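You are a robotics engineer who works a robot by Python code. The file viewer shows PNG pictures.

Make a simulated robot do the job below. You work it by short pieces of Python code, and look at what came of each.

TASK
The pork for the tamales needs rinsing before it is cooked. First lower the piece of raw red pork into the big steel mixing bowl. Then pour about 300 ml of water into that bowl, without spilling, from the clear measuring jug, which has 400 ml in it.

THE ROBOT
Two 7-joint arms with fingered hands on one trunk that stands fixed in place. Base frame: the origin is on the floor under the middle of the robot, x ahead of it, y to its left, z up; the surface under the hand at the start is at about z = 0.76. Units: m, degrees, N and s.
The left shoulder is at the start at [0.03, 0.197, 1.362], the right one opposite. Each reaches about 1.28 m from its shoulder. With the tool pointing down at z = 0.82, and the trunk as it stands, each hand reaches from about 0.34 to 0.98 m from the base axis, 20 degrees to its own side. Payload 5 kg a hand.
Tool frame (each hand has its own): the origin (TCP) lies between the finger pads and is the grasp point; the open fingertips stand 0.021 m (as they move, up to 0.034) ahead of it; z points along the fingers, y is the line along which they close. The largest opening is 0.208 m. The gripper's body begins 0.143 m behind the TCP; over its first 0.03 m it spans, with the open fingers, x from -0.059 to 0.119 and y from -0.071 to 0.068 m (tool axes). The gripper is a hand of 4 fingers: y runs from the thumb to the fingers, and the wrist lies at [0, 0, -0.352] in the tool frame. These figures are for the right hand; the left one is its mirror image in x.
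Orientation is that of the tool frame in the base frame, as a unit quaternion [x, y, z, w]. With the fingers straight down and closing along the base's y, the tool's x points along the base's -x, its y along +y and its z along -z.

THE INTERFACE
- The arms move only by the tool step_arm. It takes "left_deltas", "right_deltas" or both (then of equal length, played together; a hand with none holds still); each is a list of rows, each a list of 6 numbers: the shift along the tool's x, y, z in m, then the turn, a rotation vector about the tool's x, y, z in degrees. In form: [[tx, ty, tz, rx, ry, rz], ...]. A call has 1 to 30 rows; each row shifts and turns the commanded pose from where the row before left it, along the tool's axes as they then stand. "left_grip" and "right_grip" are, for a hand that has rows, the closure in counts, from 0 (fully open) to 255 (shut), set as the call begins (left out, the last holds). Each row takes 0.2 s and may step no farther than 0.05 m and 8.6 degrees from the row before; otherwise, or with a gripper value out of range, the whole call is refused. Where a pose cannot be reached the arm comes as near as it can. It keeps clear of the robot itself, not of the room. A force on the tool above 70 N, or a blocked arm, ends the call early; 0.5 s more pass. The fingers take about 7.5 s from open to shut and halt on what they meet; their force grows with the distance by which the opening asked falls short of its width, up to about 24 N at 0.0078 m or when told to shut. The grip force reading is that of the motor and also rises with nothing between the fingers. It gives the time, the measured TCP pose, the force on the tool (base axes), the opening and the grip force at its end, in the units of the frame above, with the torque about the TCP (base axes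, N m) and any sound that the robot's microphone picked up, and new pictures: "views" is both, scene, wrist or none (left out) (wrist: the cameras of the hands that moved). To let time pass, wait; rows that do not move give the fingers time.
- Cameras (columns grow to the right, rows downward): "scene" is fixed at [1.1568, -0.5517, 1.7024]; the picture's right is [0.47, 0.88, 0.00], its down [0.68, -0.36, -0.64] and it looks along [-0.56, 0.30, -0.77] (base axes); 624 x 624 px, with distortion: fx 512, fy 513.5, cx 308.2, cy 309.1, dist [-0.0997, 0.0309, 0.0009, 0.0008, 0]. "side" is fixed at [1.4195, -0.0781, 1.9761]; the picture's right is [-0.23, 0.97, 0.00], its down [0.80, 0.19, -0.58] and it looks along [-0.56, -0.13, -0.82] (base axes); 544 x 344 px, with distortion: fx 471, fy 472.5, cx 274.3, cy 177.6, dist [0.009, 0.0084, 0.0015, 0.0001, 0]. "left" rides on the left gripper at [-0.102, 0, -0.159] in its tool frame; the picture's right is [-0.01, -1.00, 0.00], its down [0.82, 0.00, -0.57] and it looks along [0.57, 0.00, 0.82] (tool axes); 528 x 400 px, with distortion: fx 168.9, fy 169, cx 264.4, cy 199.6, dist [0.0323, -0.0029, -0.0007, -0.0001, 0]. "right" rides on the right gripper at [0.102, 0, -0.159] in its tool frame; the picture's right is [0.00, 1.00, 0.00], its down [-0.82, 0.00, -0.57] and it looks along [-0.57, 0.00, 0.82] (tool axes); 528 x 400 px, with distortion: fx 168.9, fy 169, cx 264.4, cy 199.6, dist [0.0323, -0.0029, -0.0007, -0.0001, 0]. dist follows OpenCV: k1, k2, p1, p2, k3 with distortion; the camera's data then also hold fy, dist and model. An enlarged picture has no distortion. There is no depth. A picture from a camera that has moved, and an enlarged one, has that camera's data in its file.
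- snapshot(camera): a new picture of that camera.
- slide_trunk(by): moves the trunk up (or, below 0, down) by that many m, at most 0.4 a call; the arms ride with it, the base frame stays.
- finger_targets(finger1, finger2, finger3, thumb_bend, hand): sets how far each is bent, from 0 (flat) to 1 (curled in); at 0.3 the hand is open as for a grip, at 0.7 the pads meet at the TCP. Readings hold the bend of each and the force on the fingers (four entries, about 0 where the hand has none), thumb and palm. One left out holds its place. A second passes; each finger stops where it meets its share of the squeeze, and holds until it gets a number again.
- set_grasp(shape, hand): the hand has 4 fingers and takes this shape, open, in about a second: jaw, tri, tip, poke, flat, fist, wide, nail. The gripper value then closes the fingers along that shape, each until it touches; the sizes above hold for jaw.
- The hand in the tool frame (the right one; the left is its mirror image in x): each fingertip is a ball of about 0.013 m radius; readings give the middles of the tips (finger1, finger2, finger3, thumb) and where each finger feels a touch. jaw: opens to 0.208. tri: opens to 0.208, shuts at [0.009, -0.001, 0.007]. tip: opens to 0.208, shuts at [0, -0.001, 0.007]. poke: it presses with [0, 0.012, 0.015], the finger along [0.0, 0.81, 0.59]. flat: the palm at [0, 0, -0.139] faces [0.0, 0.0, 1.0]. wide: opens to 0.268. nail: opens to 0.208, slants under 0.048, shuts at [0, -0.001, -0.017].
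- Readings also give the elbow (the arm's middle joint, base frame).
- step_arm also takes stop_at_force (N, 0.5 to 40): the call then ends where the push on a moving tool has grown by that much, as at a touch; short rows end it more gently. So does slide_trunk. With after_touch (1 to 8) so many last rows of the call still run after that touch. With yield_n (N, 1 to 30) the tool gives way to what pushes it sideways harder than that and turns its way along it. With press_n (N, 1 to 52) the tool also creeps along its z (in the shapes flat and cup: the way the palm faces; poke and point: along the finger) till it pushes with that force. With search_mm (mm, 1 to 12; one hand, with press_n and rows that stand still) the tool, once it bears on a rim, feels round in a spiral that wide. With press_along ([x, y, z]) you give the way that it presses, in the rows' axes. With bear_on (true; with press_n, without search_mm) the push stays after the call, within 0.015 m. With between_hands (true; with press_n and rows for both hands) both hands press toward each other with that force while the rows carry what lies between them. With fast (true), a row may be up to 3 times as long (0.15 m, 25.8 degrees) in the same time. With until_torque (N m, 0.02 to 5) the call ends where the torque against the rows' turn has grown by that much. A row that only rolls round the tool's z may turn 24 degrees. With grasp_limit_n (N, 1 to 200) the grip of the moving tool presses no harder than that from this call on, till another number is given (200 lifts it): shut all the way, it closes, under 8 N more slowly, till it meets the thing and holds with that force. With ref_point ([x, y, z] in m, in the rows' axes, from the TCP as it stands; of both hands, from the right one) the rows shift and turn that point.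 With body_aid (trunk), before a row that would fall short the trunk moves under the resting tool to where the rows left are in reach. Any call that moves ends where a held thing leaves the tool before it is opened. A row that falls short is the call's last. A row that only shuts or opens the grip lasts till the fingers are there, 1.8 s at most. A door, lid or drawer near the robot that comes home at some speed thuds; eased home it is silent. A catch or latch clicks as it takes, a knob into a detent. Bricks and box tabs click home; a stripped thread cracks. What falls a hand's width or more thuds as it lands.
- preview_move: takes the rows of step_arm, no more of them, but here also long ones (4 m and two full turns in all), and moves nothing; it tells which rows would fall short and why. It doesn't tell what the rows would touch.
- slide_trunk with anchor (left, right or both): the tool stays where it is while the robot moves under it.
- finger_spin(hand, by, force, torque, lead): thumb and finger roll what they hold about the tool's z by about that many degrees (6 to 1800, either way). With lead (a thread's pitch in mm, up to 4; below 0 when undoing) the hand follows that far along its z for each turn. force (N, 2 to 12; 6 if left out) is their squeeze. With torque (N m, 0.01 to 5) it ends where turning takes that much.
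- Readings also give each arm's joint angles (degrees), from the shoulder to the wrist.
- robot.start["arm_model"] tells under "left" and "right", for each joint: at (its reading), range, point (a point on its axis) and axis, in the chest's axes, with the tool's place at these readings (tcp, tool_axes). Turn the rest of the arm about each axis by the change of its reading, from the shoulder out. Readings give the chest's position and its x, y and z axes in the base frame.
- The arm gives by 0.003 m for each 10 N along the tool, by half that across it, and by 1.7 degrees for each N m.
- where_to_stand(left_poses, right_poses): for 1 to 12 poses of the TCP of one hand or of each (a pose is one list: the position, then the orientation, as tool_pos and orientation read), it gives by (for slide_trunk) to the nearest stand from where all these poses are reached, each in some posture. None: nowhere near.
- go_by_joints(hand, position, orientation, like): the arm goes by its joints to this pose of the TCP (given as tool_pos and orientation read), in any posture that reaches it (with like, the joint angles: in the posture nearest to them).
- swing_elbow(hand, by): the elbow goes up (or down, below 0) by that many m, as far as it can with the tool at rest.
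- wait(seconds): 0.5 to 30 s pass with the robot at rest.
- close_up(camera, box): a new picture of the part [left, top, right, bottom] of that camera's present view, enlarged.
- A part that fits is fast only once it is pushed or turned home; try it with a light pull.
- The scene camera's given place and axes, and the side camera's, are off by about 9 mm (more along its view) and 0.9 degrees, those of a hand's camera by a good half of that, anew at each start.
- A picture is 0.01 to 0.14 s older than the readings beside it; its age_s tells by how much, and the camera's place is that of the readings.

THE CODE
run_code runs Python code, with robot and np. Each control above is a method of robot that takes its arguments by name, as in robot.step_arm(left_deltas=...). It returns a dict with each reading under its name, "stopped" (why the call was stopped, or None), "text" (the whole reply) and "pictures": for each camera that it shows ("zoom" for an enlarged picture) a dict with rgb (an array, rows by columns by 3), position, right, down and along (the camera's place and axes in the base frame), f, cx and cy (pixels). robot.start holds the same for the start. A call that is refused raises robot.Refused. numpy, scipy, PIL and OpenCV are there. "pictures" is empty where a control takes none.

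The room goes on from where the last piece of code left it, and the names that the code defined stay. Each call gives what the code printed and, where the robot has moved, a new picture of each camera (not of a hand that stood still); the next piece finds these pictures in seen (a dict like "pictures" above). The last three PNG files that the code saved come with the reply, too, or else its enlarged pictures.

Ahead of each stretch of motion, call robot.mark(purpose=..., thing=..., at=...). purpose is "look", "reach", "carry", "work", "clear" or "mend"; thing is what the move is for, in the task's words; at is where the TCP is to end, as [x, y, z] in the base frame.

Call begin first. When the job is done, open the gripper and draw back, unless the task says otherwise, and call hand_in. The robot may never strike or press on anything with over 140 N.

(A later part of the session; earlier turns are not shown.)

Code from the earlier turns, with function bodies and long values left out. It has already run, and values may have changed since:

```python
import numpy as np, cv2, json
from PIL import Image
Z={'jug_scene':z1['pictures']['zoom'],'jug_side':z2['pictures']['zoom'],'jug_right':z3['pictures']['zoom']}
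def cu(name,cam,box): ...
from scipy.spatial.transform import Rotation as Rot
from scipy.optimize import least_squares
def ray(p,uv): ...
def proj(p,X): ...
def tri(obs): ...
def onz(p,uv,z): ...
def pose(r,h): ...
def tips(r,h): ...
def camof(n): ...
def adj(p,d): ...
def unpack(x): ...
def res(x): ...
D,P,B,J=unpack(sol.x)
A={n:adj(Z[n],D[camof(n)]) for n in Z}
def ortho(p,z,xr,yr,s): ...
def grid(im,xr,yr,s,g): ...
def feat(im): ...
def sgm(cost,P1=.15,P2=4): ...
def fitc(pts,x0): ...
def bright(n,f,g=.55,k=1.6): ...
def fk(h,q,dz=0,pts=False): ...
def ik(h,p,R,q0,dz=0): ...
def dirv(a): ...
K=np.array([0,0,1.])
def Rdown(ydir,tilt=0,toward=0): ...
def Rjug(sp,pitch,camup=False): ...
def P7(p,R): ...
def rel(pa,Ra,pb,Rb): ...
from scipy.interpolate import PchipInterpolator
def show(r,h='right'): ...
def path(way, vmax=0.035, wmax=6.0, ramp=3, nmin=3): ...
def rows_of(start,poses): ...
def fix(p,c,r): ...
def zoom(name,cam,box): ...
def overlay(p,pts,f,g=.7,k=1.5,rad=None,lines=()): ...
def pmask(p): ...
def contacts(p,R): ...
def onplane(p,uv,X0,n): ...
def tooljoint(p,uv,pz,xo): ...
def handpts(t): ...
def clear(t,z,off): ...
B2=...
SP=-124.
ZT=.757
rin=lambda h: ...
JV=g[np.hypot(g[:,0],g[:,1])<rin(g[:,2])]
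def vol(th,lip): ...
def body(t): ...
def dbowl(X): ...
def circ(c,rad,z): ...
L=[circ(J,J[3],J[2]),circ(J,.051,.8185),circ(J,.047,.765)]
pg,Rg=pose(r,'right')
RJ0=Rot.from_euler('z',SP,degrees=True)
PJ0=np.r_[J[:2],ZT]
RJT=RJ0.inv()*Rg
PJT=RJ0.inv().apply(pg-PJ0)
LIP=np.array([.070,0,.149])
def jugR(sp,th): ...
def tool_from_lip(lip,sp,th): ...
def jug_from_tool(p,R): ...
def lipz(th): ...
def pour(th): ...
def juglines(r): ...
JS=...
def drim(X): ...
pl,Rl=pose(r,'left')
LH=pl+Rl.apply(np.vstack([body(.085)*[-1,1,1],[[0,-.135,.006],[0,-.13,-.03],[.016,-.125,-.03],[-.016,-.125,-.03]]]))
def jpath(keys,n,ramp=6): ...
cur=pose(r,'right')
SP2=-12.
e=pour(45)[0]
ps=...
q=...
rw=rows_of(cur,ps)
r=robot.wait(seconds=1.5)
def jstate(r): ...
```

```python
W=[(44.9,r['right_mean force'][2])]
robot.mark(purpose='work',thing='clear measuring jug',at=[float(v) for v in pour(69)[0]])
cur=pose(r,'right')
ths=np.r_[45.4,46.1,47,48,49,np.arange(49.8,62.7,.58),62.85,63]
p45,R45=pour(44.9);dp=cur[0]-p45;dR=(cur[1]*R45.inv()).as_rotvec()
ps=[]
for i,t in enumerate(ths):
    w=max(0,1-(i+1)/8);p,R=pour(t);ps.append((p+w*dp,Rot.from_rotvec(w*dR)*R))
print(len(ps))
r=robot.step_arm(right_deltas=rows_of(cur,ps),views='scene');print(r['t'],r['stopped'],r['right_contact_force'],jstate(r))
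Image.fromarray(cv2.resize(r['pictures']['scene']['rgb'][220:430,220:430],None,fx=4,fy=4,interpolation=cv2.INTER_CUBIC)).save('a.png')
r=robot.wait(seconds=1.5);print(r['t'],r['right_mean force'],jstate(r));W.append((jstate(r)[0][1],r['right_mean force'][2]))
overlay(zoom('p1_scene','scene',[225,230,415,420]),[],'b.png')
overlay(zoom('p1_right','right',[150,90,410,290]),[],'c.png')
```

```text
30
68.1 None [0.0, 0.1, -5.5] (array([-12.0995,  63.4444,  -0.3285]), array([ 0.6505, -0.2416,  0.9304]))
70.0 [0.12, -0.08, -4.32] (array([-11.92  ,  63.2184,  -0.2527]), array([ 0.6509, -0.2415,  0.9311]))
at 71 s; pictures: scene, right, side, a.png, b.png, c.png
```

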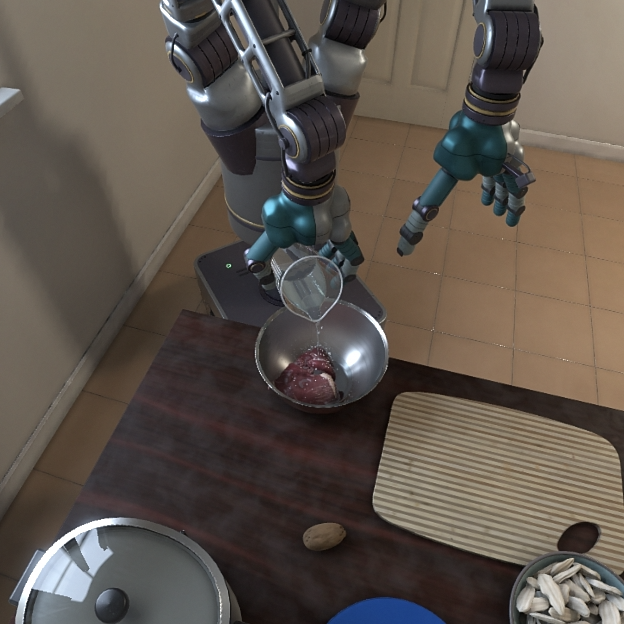

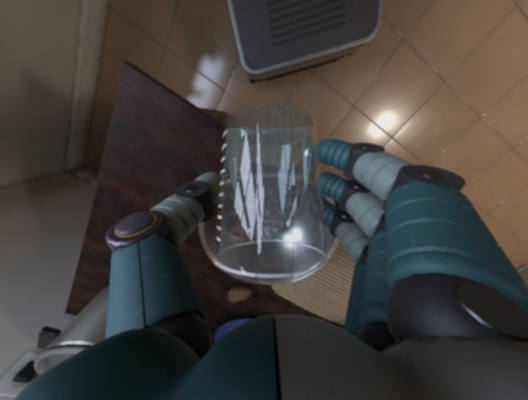

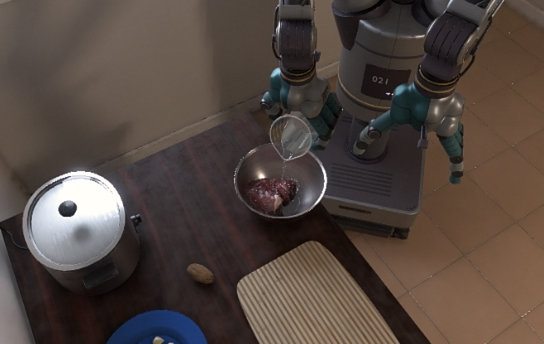

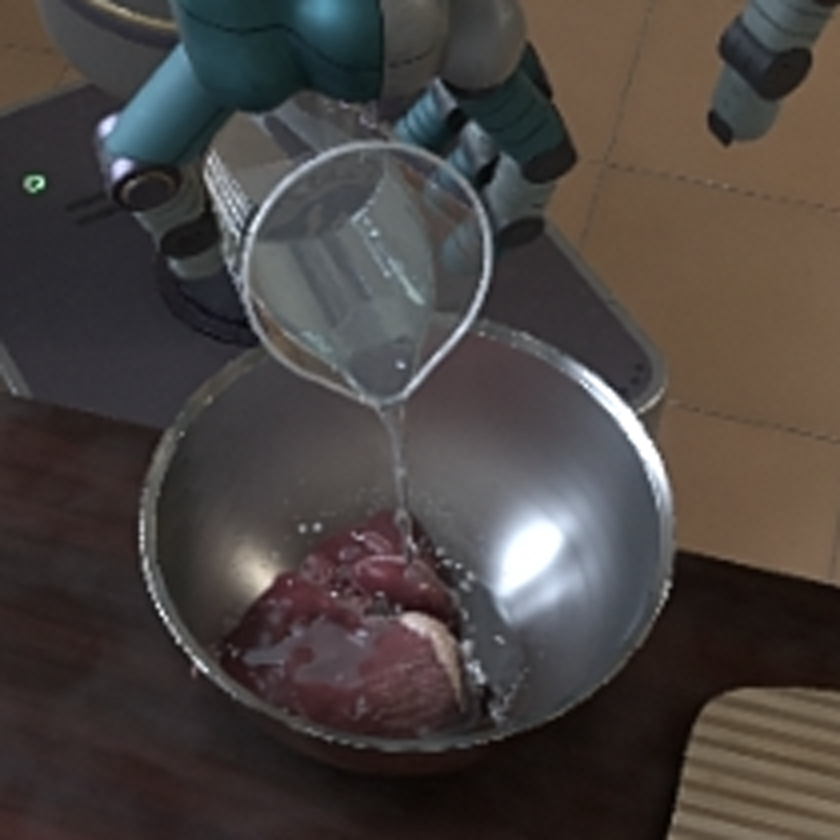

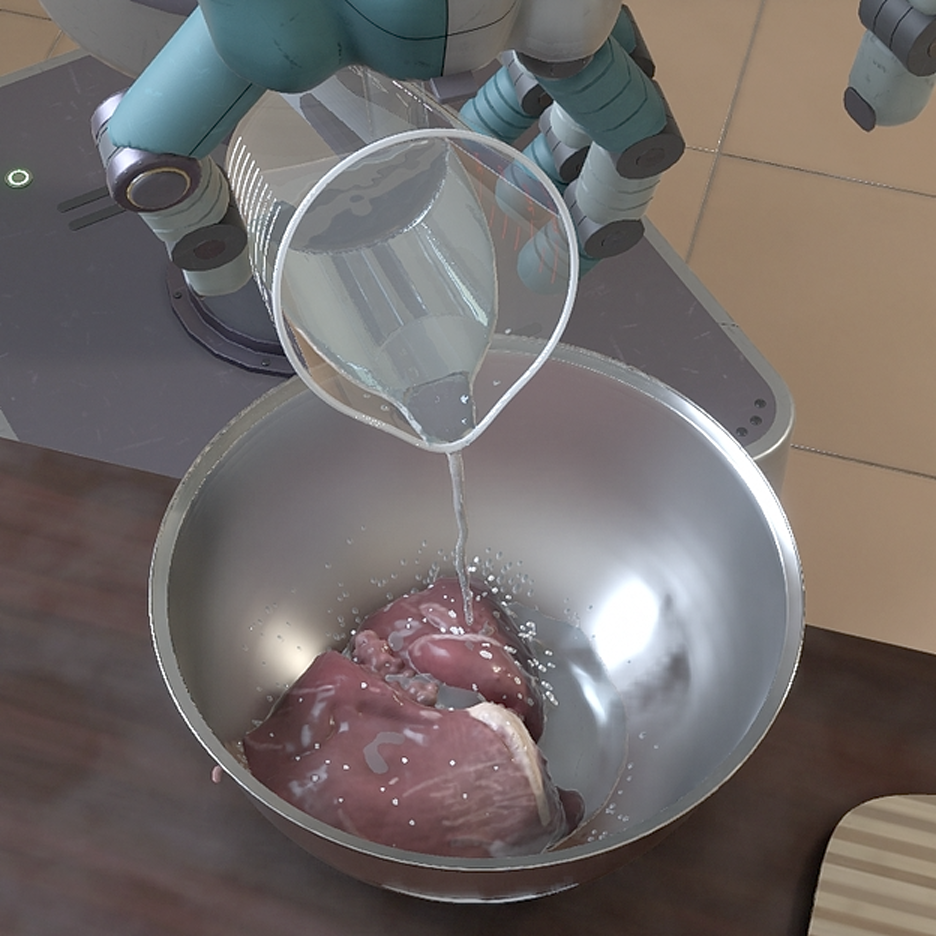

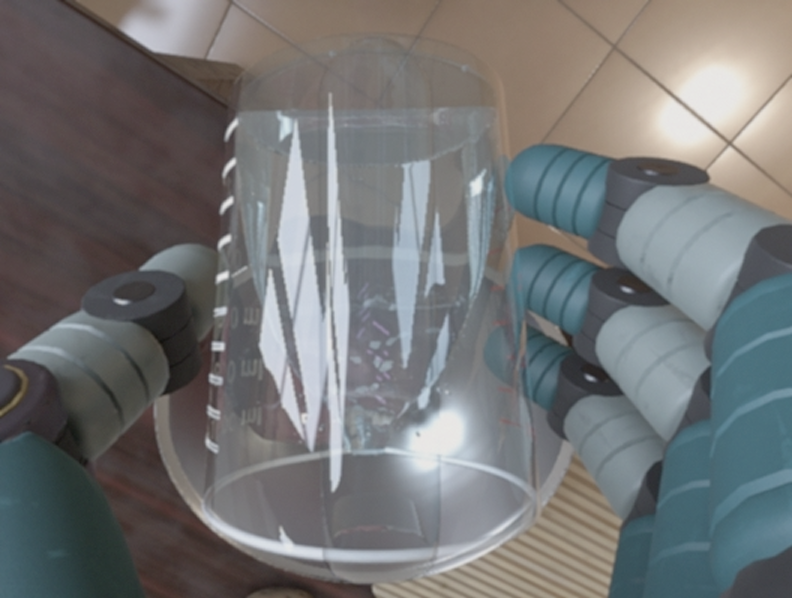

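```python
overlay(zoom('p2_right','right',[195,95,345,205]),[],'c.png')
overlay(zoom('p2_scene','scene',[255,235,360,340]),[],'b.png')
overlay(A['j7_right'],[],'a.png',k=2)
```

```text
at 75 s; pictures: c.png, b.png, a.png
```

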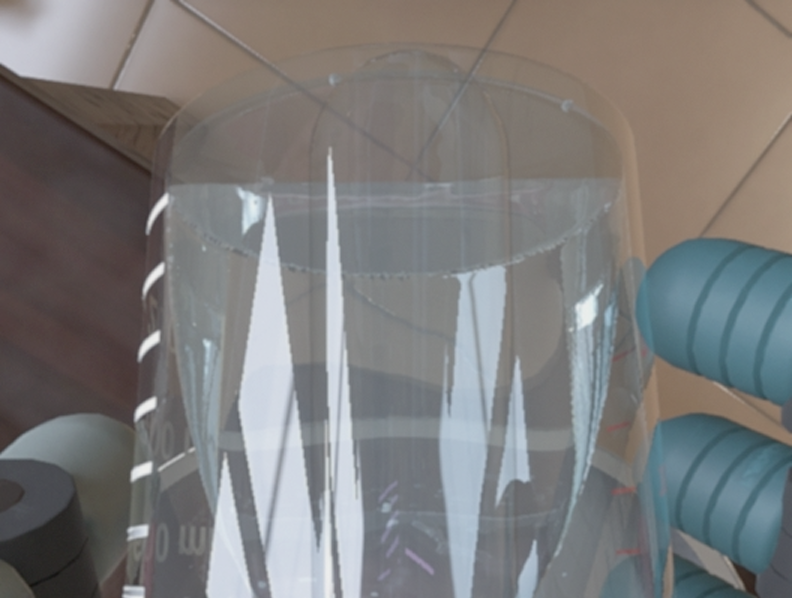

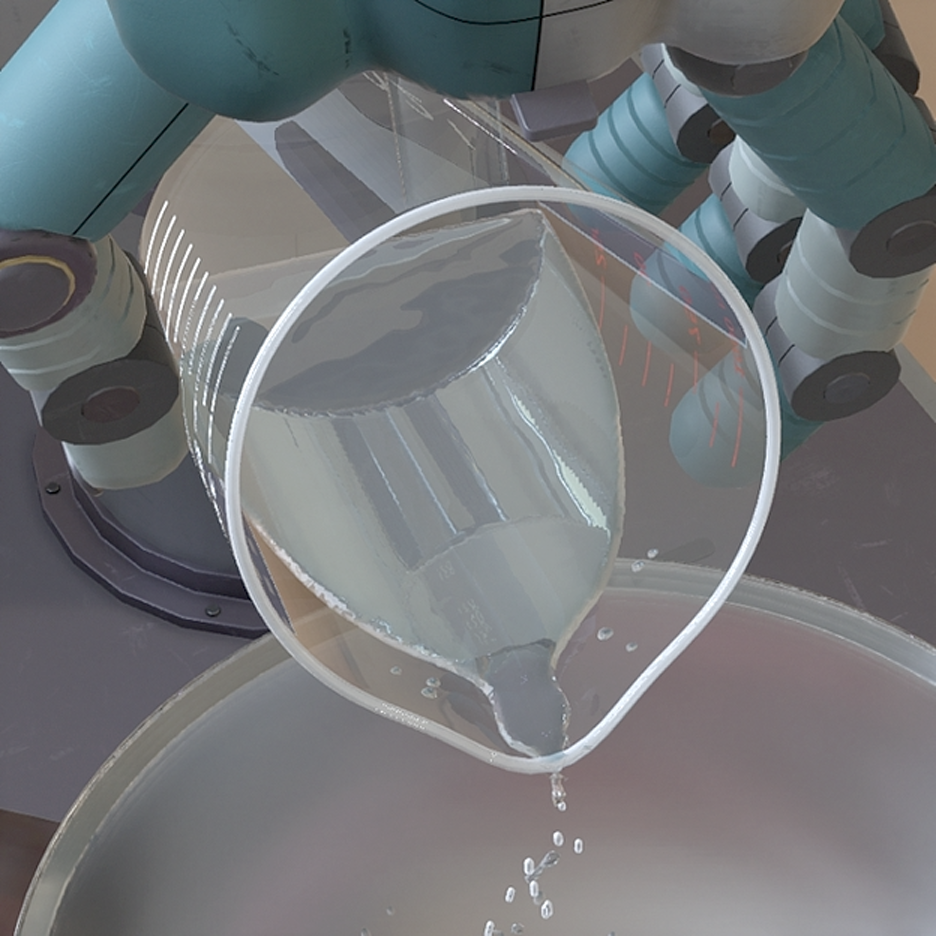

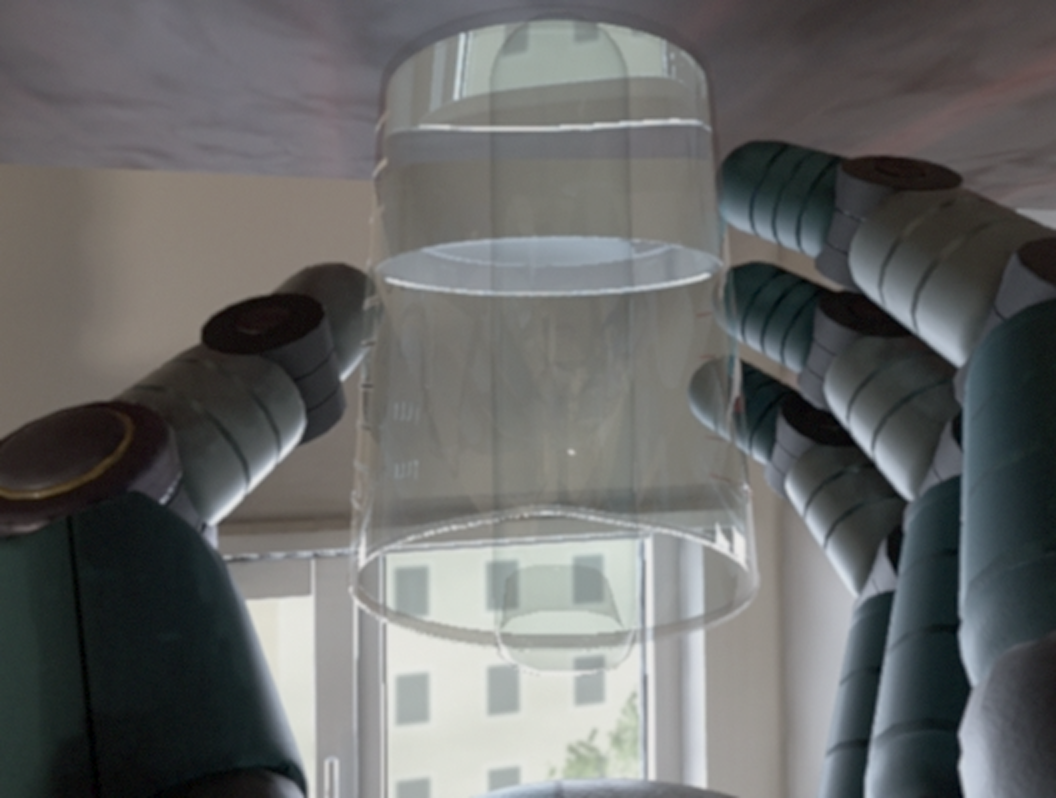

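```python
def camray(p,uv,k): 
    uv=(np.array(uv,float)+.5)/k-.5;return np.array([(uv[0]-p['cx'])/p['f'],(uv[1]-p['cy'])/p['f'],1])
p=A['j7_right'];C0=RJ0.inv().apply(p['position']-PJ0);RC0=RJ0.inv()*Rot.from_matrix(np.c_[p['right'],p['down'],p['along']])
rim=[camray(Z['j7_right'],uv,2) for uv in[(353,588),(756,580),(560,641),(430,629),(690,623),(400,543),(700,538)]]+[camray(Z['p1_right'],uv,1.5) for uv in[(208,510),(532,505),(370,556),(270,546),(470,542),(260,472),(480,470)]]
wat=[camray(Z['j7_right'],uv,2) for uv in[(375,268),(722,265),(548,236),(548,296),(440,243),(660,241),(440,291),(660,288)]]
btm=[camray(Z['p2_right'],uv,1.5) for uv in[(390,277),(290,268),(500,265),(220,243),(570,236),(180,210),(610,203),(168,186),(621,179),(395,73),(300,82),(500,84)]]+[camray(Z['j7_right'],uv,2) for uv in[(548,19),(460,33),(640,31),(410,58),(690,56)]]
def hit(x,d,h):
    C=C0+x[:3];d=(Rot.from_rotvec(x[3:6])*RC0).apply(d);return C+d*(h-C[2])/d[2]
def cd(x,rays,rad,h):
    C=C0+x[:3];R=Rot.from_rotvec(x[3:6])*RC0;a=np.linspace(0,2*np.pi,1500)
    X=R.inv().apply(np.c_[rad*np.cos(a),rad*np.sin(a),np.full(1500,h)]-C);u=X[:,:2]/X[:,2:];o=[]
    for d in rays:
        i=np.linalg.norm(u[:-1]-d[:2],axis=1).argmin();t=u[i+1]-u[i];t/=np.linalg.norm(t);e=d[:2]-u[i];o.append((t[0]*e[1]-t[1]*e[0])/.002)
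    return o
def f(x):
    sp=hit(x,camray(Z['j7_right'],(557,511),2),.1494)
    return np.r_[cd(x,rim,.0587,.1494),cd(x,wat,x[6],x[7]),cd(x,btm,x[8],x[9]),x[:3]/.01,x[3:6]/.03,sp[1]/.002]
s=least_squares(f,np.r_[np.zeros(6),.051,.0615,.047,.008],x_scale=.01,diff_step=None);XJ=s.x;print(XJ,np.round(s.fun,1))
rw_,hw_,rb_,hb_=XJ[6:];print('vol',np.pi*(hw_-hb_)*(rw_**2+rw_*rb_+rb_**2)/3*1e6,'spout',hit(XJ,camray(Z['j7_right'],(557,511),2),.1494))
V400=np.pi*(hw_-hb_)*(rw_**2+rw_*rb_+rb_**2)/3*1e6
def volp(th,P):
    t=np.radians(th);lev=-np.sin(t)*P[0]+np.cos(t)*P[2];h=np.linspace(hb_,.1494,600);rr=rb_+(h-hb_)*(rw_-rb_)/(hw_-hb_)
    x=np.clip((np.cos(t)*h-lev)/np.sin(t)/rr,-1,1);return np.trapezoid(rr**2*(np.arccos(x)-x*np.sqrt(1-x*x)),h)*1e6*400/V400
def head(th,P): t=np.radians(th);return -np.sin(t)*(P[0]-.069)+np.cos(t)*(P[2]-.1494)
for n,uv in(('p1_right',(368,110)),('p2_right',(395,182))):
    P=hit(XJ,camray(Z[n],uv,1.5),hb_);print(n,P,volp(63.2,P),head(63.2,P))
```

```text
[ 0.0029  0.0103  0.008   0.0034  0.0233 -0.0335  0.0524  0.06    0.049   0.008 ] [-1.2 -3.8 -0.9 -1.4  0.4  1.4 -1.8 -0.4  4.2  0.1 -0.8  4.4  1.4  0.2  0.   0.9 -1.2 -1.4  0.1 -0.6 -1.2 -0.4  0.7  0.8  1.8 -0.1  0.4 -1.3 -0.3
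 -1.2 -1.3 -2.9 -1.5 -3.9  2.5  2.   2.2  1.2  2.5  0.3  1.   0.8  0.1  0.8 -1.1  1.5]
vol 419.51567271720165 spout [0.0771 0.003  0.1494]
p1_right [-0.0091  0.0007  0.008 ] 262.31789074960244 0.0060129038972246696
p2_right [-0.0075  0.0004  0.008 ] 244.9159682790113 0.004527102727775803
at 75 s; pictures: none, as the robot has not moved
```

```python
btm=[camray(Z['p2_right'],uv,1.5) for uv in[(168,186),(621,179),(395,73),(300,82),(500,84)]]+[camray(Z['j7_right'],uv,2) for uv in[(548,19),(460,33),(640,31),(410,58),(690,56)]]
s=least_squares(f,XJ,x_scale=.01,loss='soft_l1');XJ=s.x;print(XJ,np.round(s.fun,1))
rw_,hw_,rb_,hb_=XJ[6:];V400=np.pi*(hw_-hb_)*(rw_**2+rw_*rb_+rb_**2)/3*1e6;print(V400)
for n,uv in(('p1_right',(368,110)),('p2_right',(395,182))):
    P=hit(XJ,camray(Z[n],uv,1.5),hb_);print(n,P,volp(63.2,P),head(63.2,P))
def scene_vol(p,r,rimuv,chord,wall,k=1.5):
    pj,RJ=jug_from_tool(*pose(r,'right'))
    def rj(uv,t):
        o,d=ray(p,(np.array(uv)+.5)/k-.5);return RJ.inv().apply(o-pj)-t,RJ.inv().apply(d)
    def onh(uv,t,h): o,d=rj(uv,t);return o+d*(h-o[2])/d[2]
    s=least_squares(lambda t:np.r_[[np.linalg.norm(onh(uv,t,.1494)[:2])-.0587 for uv in rimuv],.1*t],np.zeros(3));t=s.x
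    u=RJ.inv().apply(K);print('shift',t,np.round(s.fun*1000,1))
    V=lambda lev:(JV@u<lev).sum()*1e-3
    for uv in chord: P=onh(uv,t,.008);print('chord',P,round(V(P@u)),round((P-[.069,0,.1494])@u,4))
    for uv in wall:
        o,d=rj(uv,t);h=np.linspace(.008,.149,600);X=o+d*((h-o[2])/d[2])[:,None];i=np.abs(np.linalg.norm(X[:,:2],axis=1)-rin(h)).argmin();print('wall',X[i],round(V(X[i]@u)))
scene_vol(A['p2_scene'],r,[(535,193),(773,425),(233,480),(350,253),(700,262),(300,655),(730,580),(265,360)],[(240,268),(310,255),(440,229),(520,212)],[(590,320),(620,420),(623,520),(600,592),(270,545),(330,605),(420,655)])
for hd in(.003,.004,.0045,.005,.006):
    print(hd,[(th,round(volp(th,np.array([.069,0,.1494])+hd*np.array([-np.sin(np.radians(th)),0,np.cos(np.radians(th))])))) for th in(63.2,68,69,70,71,72,73,74)])
```

```text
[ 0.0033  0.0086  0.0074  0.0041  0.0196 -0.0253  0.0524  0.0601  0.0486  0.0077] [-1.1 -3.4 -0.1 -0.8  1.   1.6 -1.3 -0.4  4.6  0.8 -0.2  5.   1.6  0.7 -0.2  0.6 -0.8 -0.9  0.4 -0.4 -0.9  0.1 -0.4 -0.2 -4.3 -2.8 -5.3  1.2  0.7
  0.9  0.3  1.7  0.3  0.9  0.7  0.1  0.7 -0.8  1.7]
419.4247748238373
p1_right [-0.0077  0.0007  0.0077] 245.6300013016158 0.0045472495340801306
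p2_right [-0.006   0.0004  0.0077] 228.52209552593231 0.0030413362880271633
shift [-0.0036 -0.0032 -0.0033] [ 0.2  0.  -0.2  0.5 -0.4  0.1 -0.  -0.4 -0.4 -0.3 -0.3]
chord [-0.0056 -0.0248  0.008 ] 217 0.0029
chord [-0.005  -0.0078  0.008 ] 211 0.0023
chord [-0.0043  0.0242  0.008 ] 203 0.0016
chord [-0.0041  0.0441  0.008 ] 201 0.0014
wall [0.0123 0.0482 0.0454] 225
wall [0.0265 0.0447 0.0746] 231
wall [0.04   0.0359 0.0996] 222
wall [0.0491 0.0247 0.1146] 208
wall [ 0.0325 -0.0415  0.085 ] 225
wall [ 0.0424 -0.0334  0.1024] 213
wall [ 0.0521 -0.0183  0.1182] 197
0.003 [(63.2, 228), (68, 143), (69, 127), (70, 112), (71, 98), (72, 85), (73, 72), (74, 60)]
0.004 [(63.2, 239), (68, 153), (69, 137), (70, 121), (71, 106), (72, 92), (73, 79), (74, 66)]
0.0045 [(63.2, 245), (68, 158), (69, 141), (70, 126), (71, 111), (72, 96), (73, 83), (74, 70)]
0.005 [(63.2, 251), (68, 163), (69, 146), (70, 130), (71, 115), (72, 100), (73, 87), (74, 74)]
0.006 [(63.2, 263), (68, 173), (69, 156), (70, 140), (71, 124), (72, 109), (73, 95), (74, 81)]
at 75 s; pictures: none, as the robot has not moved
```

```python
robot.mark(purpose='work',thing='clear measuring jug',at=[float(v) for v in pour(70.4)[0]])
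ths=np.r_[63.2,np.linspace(63.6,70.2,15),70.4]
ps=[pour(t) for t in ths]
r=robot.step_arm(right_deltas=rows_of(pour(63),ps));print(r['t'],r['stopped'],jstate(r))
r=robot.wait(seconds=2);print(r['t'],r['right_mean force'],jstate(r));W.append((jstate(r)[0][1],r['right_mean force'][2]))
overlay(zoom('p3_right','right',[195,95,345,205]),[],'c.png')
overlay(zoom('p3_scene','scene',[255,235,360,340]),[],'b.png')
```

```text
79.0 None (array([-11.3453,  70.4348,   0.4863]), array([ 0.649 , -0.243 ,  0.9171]))
81.1 [-0.28, 0.07, -2.92] (array([-11.6464,  70.4235,   0.1495]), array([ 0.6492, -0.2426,  0.917 ]))
at 82 s; pictures: scene, right, side, c.png, b.png
```

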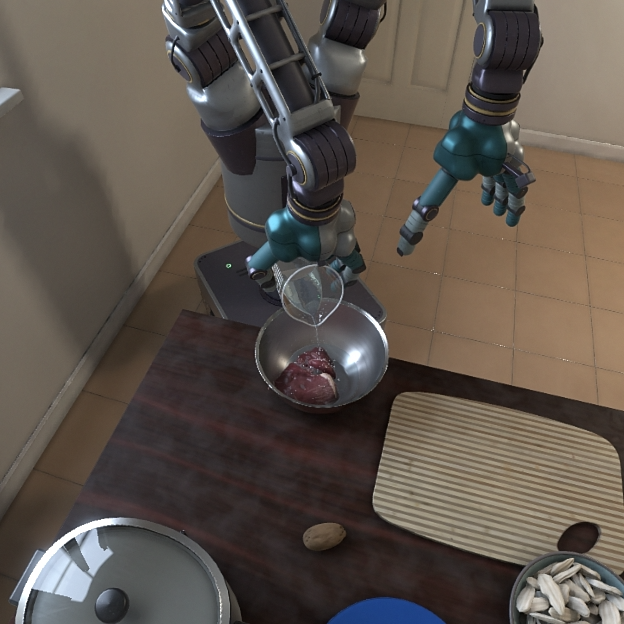

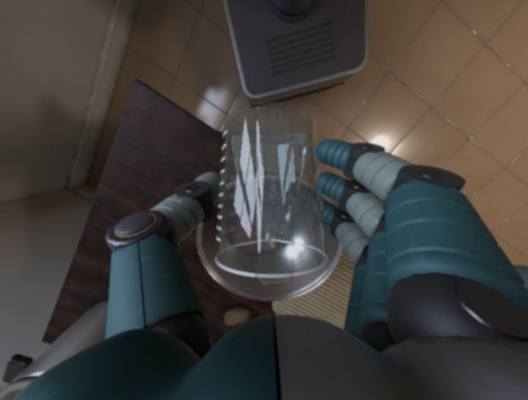

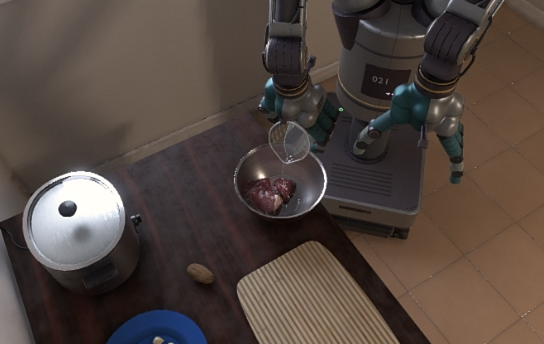

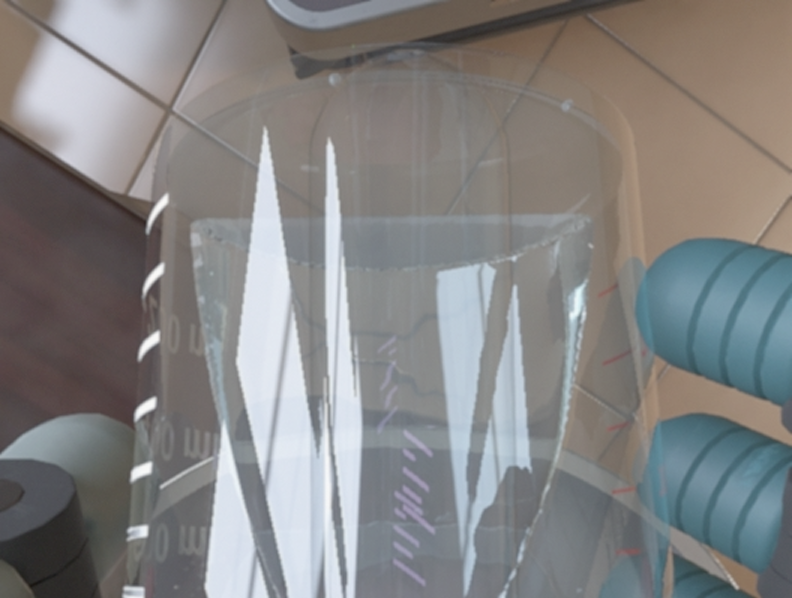

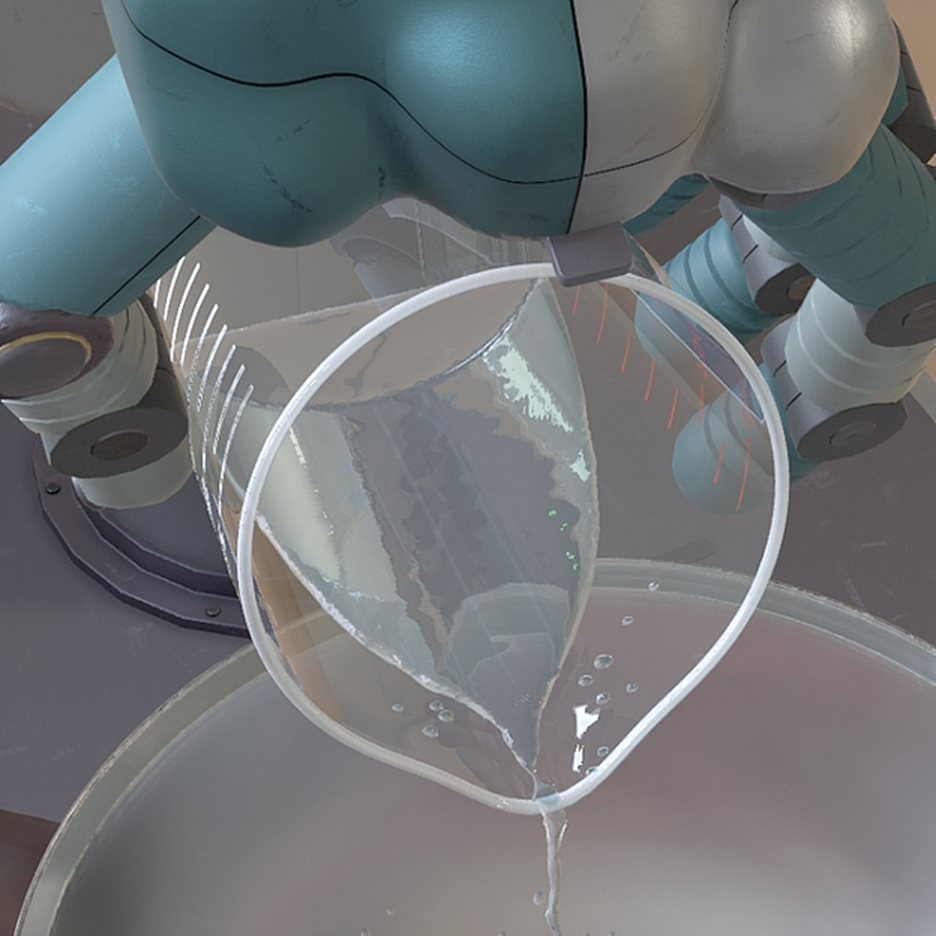

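```python
P=hit(XJ,camray(Z['p3_right'],(392,216.5),1.5),hb_);print(P,volp(70.4,P),head(70.4,P))
print(hit(XJ,camray(Z['p3_right'],(191,220),1.5),hb_),hit(XJ,camray(Z['p3_right'],(592,214),1.5),hb_))
scene_vol(A['p3_scene'],r,[(530,270),(783,490),(245,560),(350,346),(700,315),(300,706),(740,618),(275,440)],[(240,330),(310,315),(390,298)],[(570,340),(592,440),(597,530),(580,620),(280,555),(335,615),(420,682)])
overlay(zoom('p4_right','right',[195,95,345,205]),[],'c.png')
overlay(zoom('p4_scene','scene',[255,235,360,340]),[],'b.png')
```

```text
[ 0.0117 -0.0003  0.0077] 137.3703992139218 0.006426274339870121
[ 0.011  -0.0471  0.0077] [0.013  0.046  0.0077]
shift [-0.0039 -0.0025 -0.0002] [ 0.2  0.2 -0.3  0.   0.2  0.6 -0.4 -0.2 -0.4 -0.3 -0. ]
chord [ 0.0136 -0.0275  0.008 ] 112 0.0048
chord [ 0.0138 -0.0104  0.008 ] 111 0.0047
chord [0.014  0.0093 0.008 ] 109 0.0044
wall [0.0205 0.0447 0.0365] 141
wall [0.0319 0.0401 0.0647] 128
wall [0.0415 0.033  0.0885] 119
wall [0.0503 0.0213 0.1102] 110
wall [ 0.0358 -0.0378  0.0765] 130
wall [ 0.0439 -0.0306  0.0942] 115
wall [ 0.0521 -0.018   0.1168] 114
at 86 s; pictures: c.png, b.png
```

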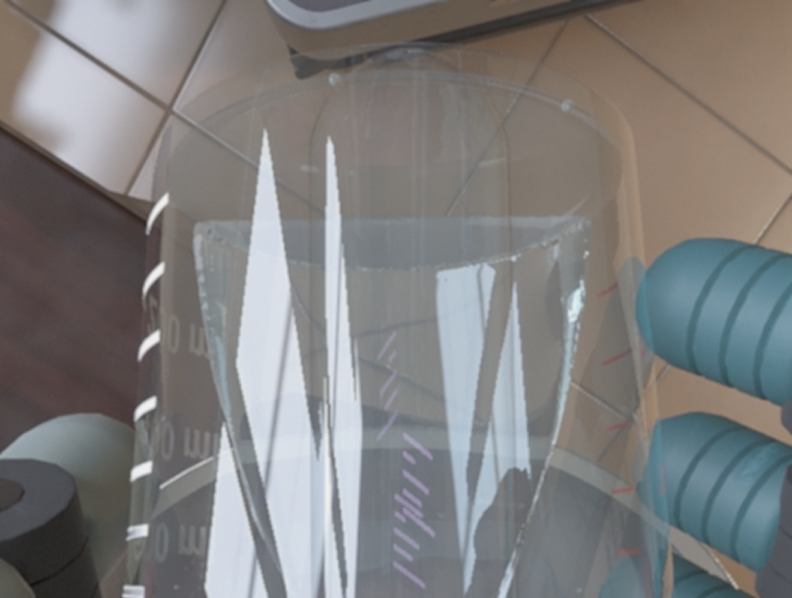

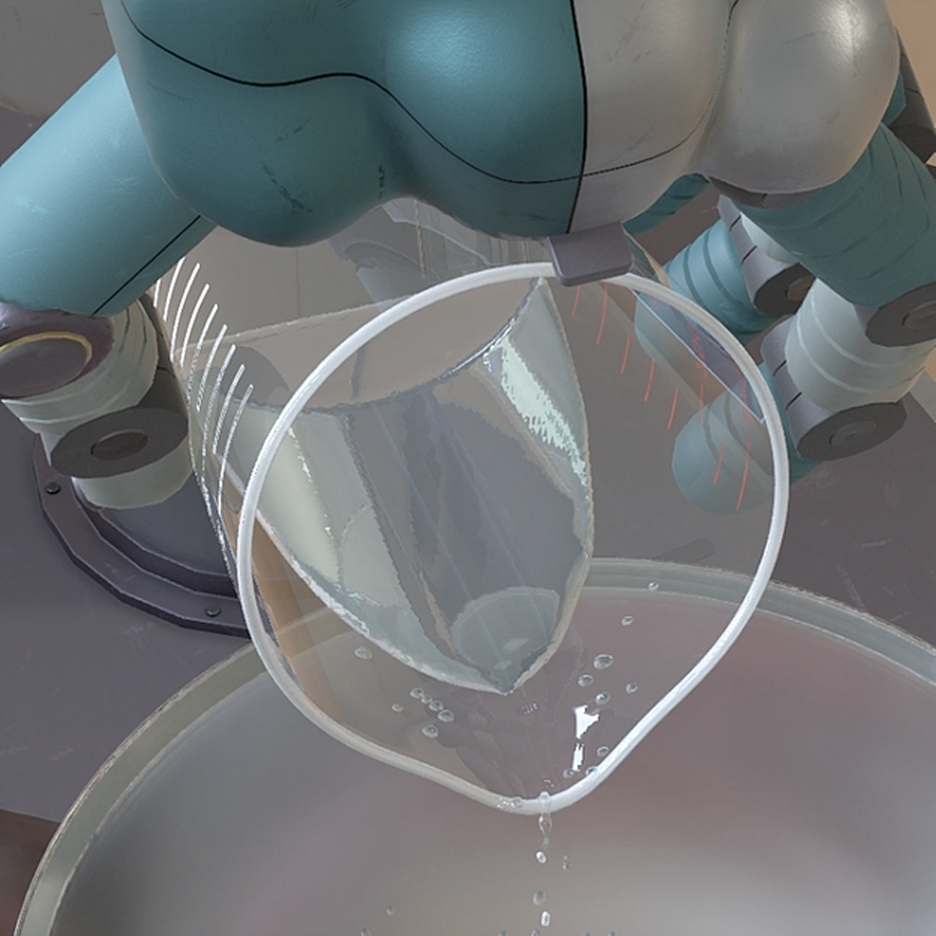

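```python
P=hit(XJ,camray(Z['p4_right'],(392,218.5),1.5),hb_);print(P,volp(70.4,P),head(70.4,P))
scene_vol(A['p4_scene'],r,[(530,270),(783,490),(245,560),(350,346),(700,315),(300,706),(740,618),(275,440)],[(240,333),(310,318),(385,301)],[(570,350),(587,440),(592,540),(565,620),(540,664),(470,687),(420,670),(340,615),(280,545)])
for th in(70.4,71,71.5,72,72.5,73): print(th,round(vol(th,[.054,0,.124])),round(volp(th,[.055,0,.127])))
```

```text
[ 0.0129 -0.0003  0.0077] 127.33315979971447 0.005361889561867186
shift [-0.0039 -0.0025 -0.0002] [ 0.2  0.2 -0.3  0.   0.2  0.6 -0.4 -0.2 -0.4 -0.3 -0. ]
chord [ 0.0143 -0.0276  0.008 ] 106 0.0041
chord [ 0.0145 -0.0105  0.008 ] 105 0.0039
chord [0.0145 0.008  0.008 ] 105 0.004
wall [0.0222 0.044  0.0381] 131
wall [0.0326 0.0394 0.0631] 118
wall [0.0429 0.0312 0.0899] 111
wall [0.0511 0.0186 0.1073] 95
wall [0.0543 0.0092 0.1177] 99
wall [ 0.0548 -0.0075  0.1193] 100
wall [ 0.0521 -0.0166  0.1118] 99
wall [ 0.0446 -0.0293  0.0934] 107
wall [ 0.0366 -0.0365  0.0708] 107
70.4 120 130
71 113 123
71.5 107 118
72 103 113
72.5 98 107
73 93 102
at 86 s; pictures: none, as the robot has not moved
```

```python
ps=[pour(t) for t in(70.7,71.1,71.5,71.8,72.)]
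r=robot.step_arm(right_deltas=rows_of(pour(70.4),ps)+[[0]*6]*16);print(r['t'],r['stopped'],r['right_mean force'],jstate(r))
ths=72-(72-45)*(1-np.cos(np.linspace(0,np.pi,14)[1:]))/2
ps=[pour(t) for t in ths];ps=[(p+[0,0,.006*(72-t)/27],R) for (p,R),t in zip(ps,ths)]
robot.mark(purpose='work',thing='clear measuring jug',at=[float(v) for v in ps[-1][0]])
r=robot.step_arm(right_deltas=rows_of(pour(72),ps));print(r['t'],r['stopped'],jstate(r))
r=robot.wait(seconds=2);print(r['t'],r['right_mean force'],jstate(r))
overlay(zoom('p5_right','right',[195,95,345,205]),[],'c.png')
overlay(zoom('p5_scene','scene',[255,220,360,325]),[],'b.png')
overlay(zoom('b5_scene','scene',[225,265,425,465]),[],'a.png')
```

```text
93.8 None [-0.07, -0.11, -2.55] (array([-11.4582,  71.9454,   0.3817]), array([ 0.6499, -0.2438,  0.9141]))
96.8 None (array([-12.1024,  45.248 ,   0.0921]), array([ 0.6498, -0.244 ,  0.9804]))
98.9 [0.18, 0.24, -2.64] (array([-12.1476,  45.4619,  -0.1167]), array([ 0.6498, -0.244 ,  0.9798]))
at 100 s; pictures: scene, right, side, c.png, b.png, a.png
```

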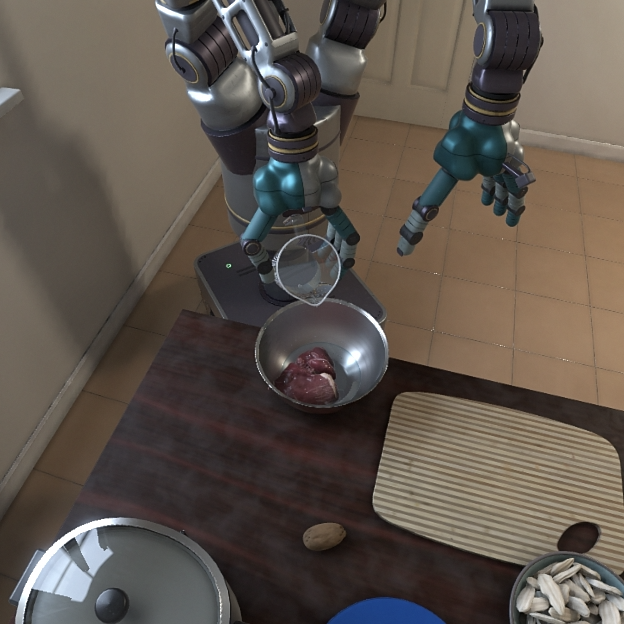

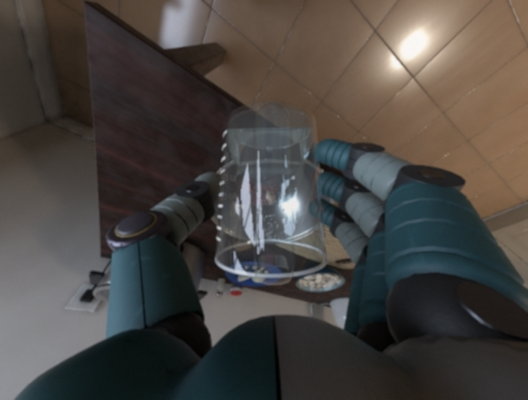

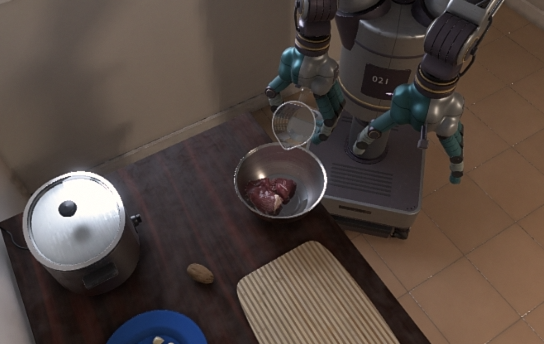

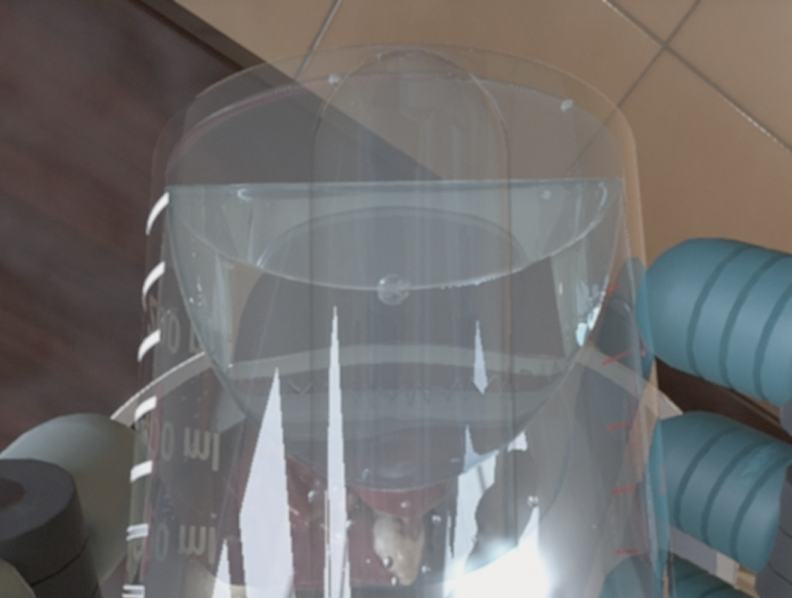

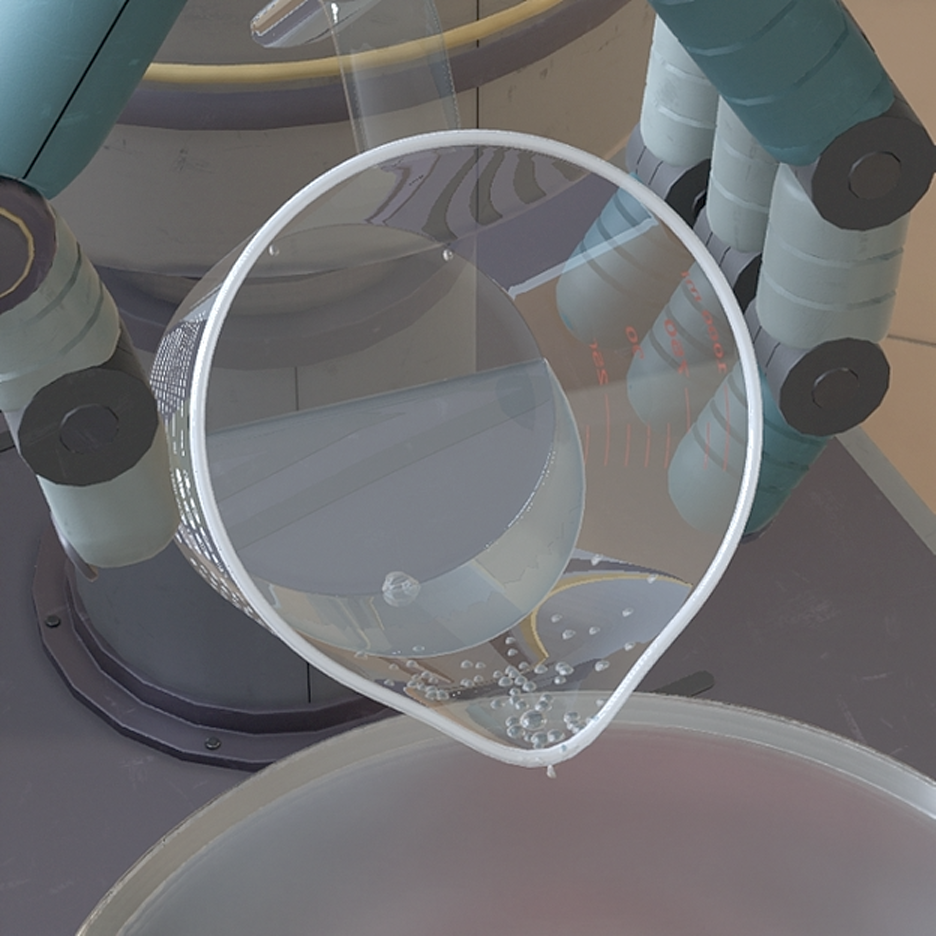

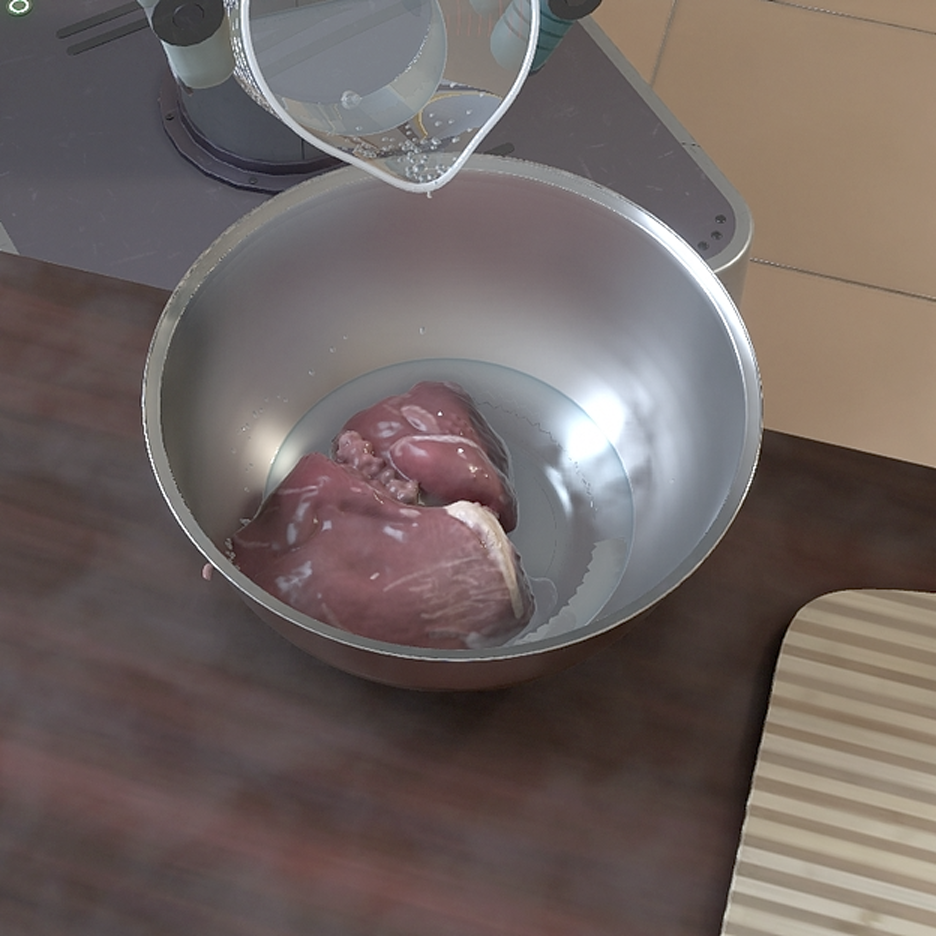

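```python
P=hit(XJ,camray(Z['p5_right'],(395,182),1.5),hb_);print(P,volp(45.35,P))
d=camray(Z['p5_right'],(395,490),1.5);hs=np.linspace(.01,.14,500);Q=np.array([hit(XJ,d,h) for h in hs]);i=np.abs(Q[:,0]-(rb_+(hs-hb_)*(rw_-rb_)/(hw_-hb_))).argmin();print(Q[i],volp(45.35,Q[i]))
scene_vol(A['p5_scene'],r,[(470,137),(755,420),(197,420),(300,197),(640,198),(260,605),(720,570),(225,295)],[(215,432),(380,395),(540,360)],[(572,410),(584,490),(560,573),(490,638),(400,657),(320,650)])
```

```text
[-0.006   0.0004  0.0077] 106.17319384222198
[ 0.054  -0.0003  0.0668] 98.67086980068893
shift [-0.0027 -0.0016 -0.0013] [ 0.2 -0.1 -0.3  0.7 -0.9 -0.4  0.5  0.1 -0.3 -0.2 -0.1]
chord [-0.0059 -0.0328  0.008 ] 102 -0.0458
chord [-0.0061  0.0075  0.008 ] 103 -0.0457
chord [-0.0061  0.047   0.008 ] 102 -0.0457
wall [0.0063 0.048  0.0264] 130
wall [0.0241 0.0432 0.0424] 120
wall [0.0405 0.0305 0.057 ] 110
wall [0.0505 0.0096 0.0666] 108
wall [ 0.0501 -0.0114  0.0666] 110
wall [ 0.0416 -0.0344  0.1017] 403
at 100 s; pictures: none, as the robot has not moved
```

```python
cur=pose(r,'right');a=jstate(r)[0]
ps=jpath([[0,*cur[0],a[0],a[1]],[.14,.56,-.27,.998,-29,34],[.38,.60,-.37,1.003,-62,19],[.68,.636,-.52,.97,-104,3.5],[.88,pg[0],pg[1]+.006,.89,SP,0],[1,pg[0],pg[1],pg[2]+.012,SP,0]],26,ramp=5)
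cl=[]
for p,R in ps:
    pj,RJ=jug_from_tool(p,R);cl.append(round(float(drim(np.vstack([pj+RJ.apply(JS),p+R.apply(body(.064))]))),3))
rw=rows_of(cur,ps);print(cl,np.linalg.norm(np.array(rw)[:,3:],axis=1).max())
pv=robot.preview_move(right_deltas=rw)['text'];print(pv);assert pv.startswith('every') and min(cl)>.01
robot.mark(purpose='carry',thing='clear measuring jug',at=[float(v) for v in pg])
r=robot.step_arm(right_deltas=rw);print(r['stopped'],r['right_tool_pos'],r['right_contact_force'],jstate(r))
if r['stopped'] is None:
    cur=pose(r,'right');ps=path([cur,(pg-[0,0,.0015],Rg)],vmax=.003,ramp=2)
    r=robot.step_arm(right_deltas=rows_of(cur,ps),stop_at_force=3);show(r);print(pg,jstate(r))
overlay(zoom('e1_right','right',[120,80,410,300]),[],'c.png')
overlay(zoom('e1_scene','scene',[85,350,235,500]),[],'b.png',lines=L[:1])
```

```text
[0.017, 0.017, 0.015, 0.018, 0.023, 0.026, 0.028, 0.029, 0.03, 0.034, 0.039, 0.044, 0.048, 0.052, 0.064, 0.066, 0.071, 0.06, 0.04, 0.041, 0.038, 0.038, 0.038, 0.031, 0.027, 0.027] 7.4111890190661756
every row is in reach
right fingertips at the last pose, as now bent (base frame): [[0.7, -0.614, 0.807], [0.691, -0.636, 0.837], [0.678, -0.652, 0.867], [0.584, -0.561, 0.838]]
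None [0.6426, -0.5946, 0.842] [0.9, -0.4, -2.7] (array([-123.9954,    0.3328,    0.4662]), array([ 0.5996, -0.6572,  0.9183]))
t 111.9 stopped stopped in row 7 (right hand): the force on the tool changed by as much as was asked; the commanded pose now lies on the row's line, as far along as the tool got
  right_tool_pos [0.6421, -0.5954, 0.8297]
  right_orientation [0.784, 0.42, -0.403, 0.215]
  right_contact_force [-0.4, -0.6, -1.8]
  right_wrist_torque [-0.01, 0.0, -0.03]
  right_width 0.1004
  right_grasp_force 24.2
  right_shape jaw
  right_bend [0.52, 0.51, 0.52, 0.5]
  right_finger forces [7.8, 7.3, 8.2, 0.1, 23.7, 0.0]
  right_fingertips [[0.0371, 0.0582, 0.0081], [-0.0007, 0.0623, 0.0094], [-0.037, 0.0609, 0.0086], [-0.0002, -0.0679, 0.0065]]
  right_touch [[0.0346, 0.048, 0.0089], [0.0009, 0.0529, 0.0074], [-0.035, 0.0497, 0.0052], [-0.0002, -0.057, 0.0039]]
  right_joint angles [-9.1, 74.1, -47.6, 70.4, -25.8, 66.3, 38.5]
  right_elbow [0.4952, -0.189, 1.3266]
  right joints allow a turn about the tool's z of [180.0, -230.0]
  trunk travel left (down, up) [-0.065, 0.425]
  chest position [0.006, -0.0004, 1.2104]
  stopped in row 7 (right hand) the force on the tool changed by as much as was asked; the commanded pose now lies on the row's line, as far along as the tool got
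[ 0.6408 -0.5953  0.8293] (array([-123.8608,   -0.3679,    0.0357]), array([ 0.6003, -0.6576,  0.9069]))
at 113 s; pictures: scene, right, side, c.png, b.png
```

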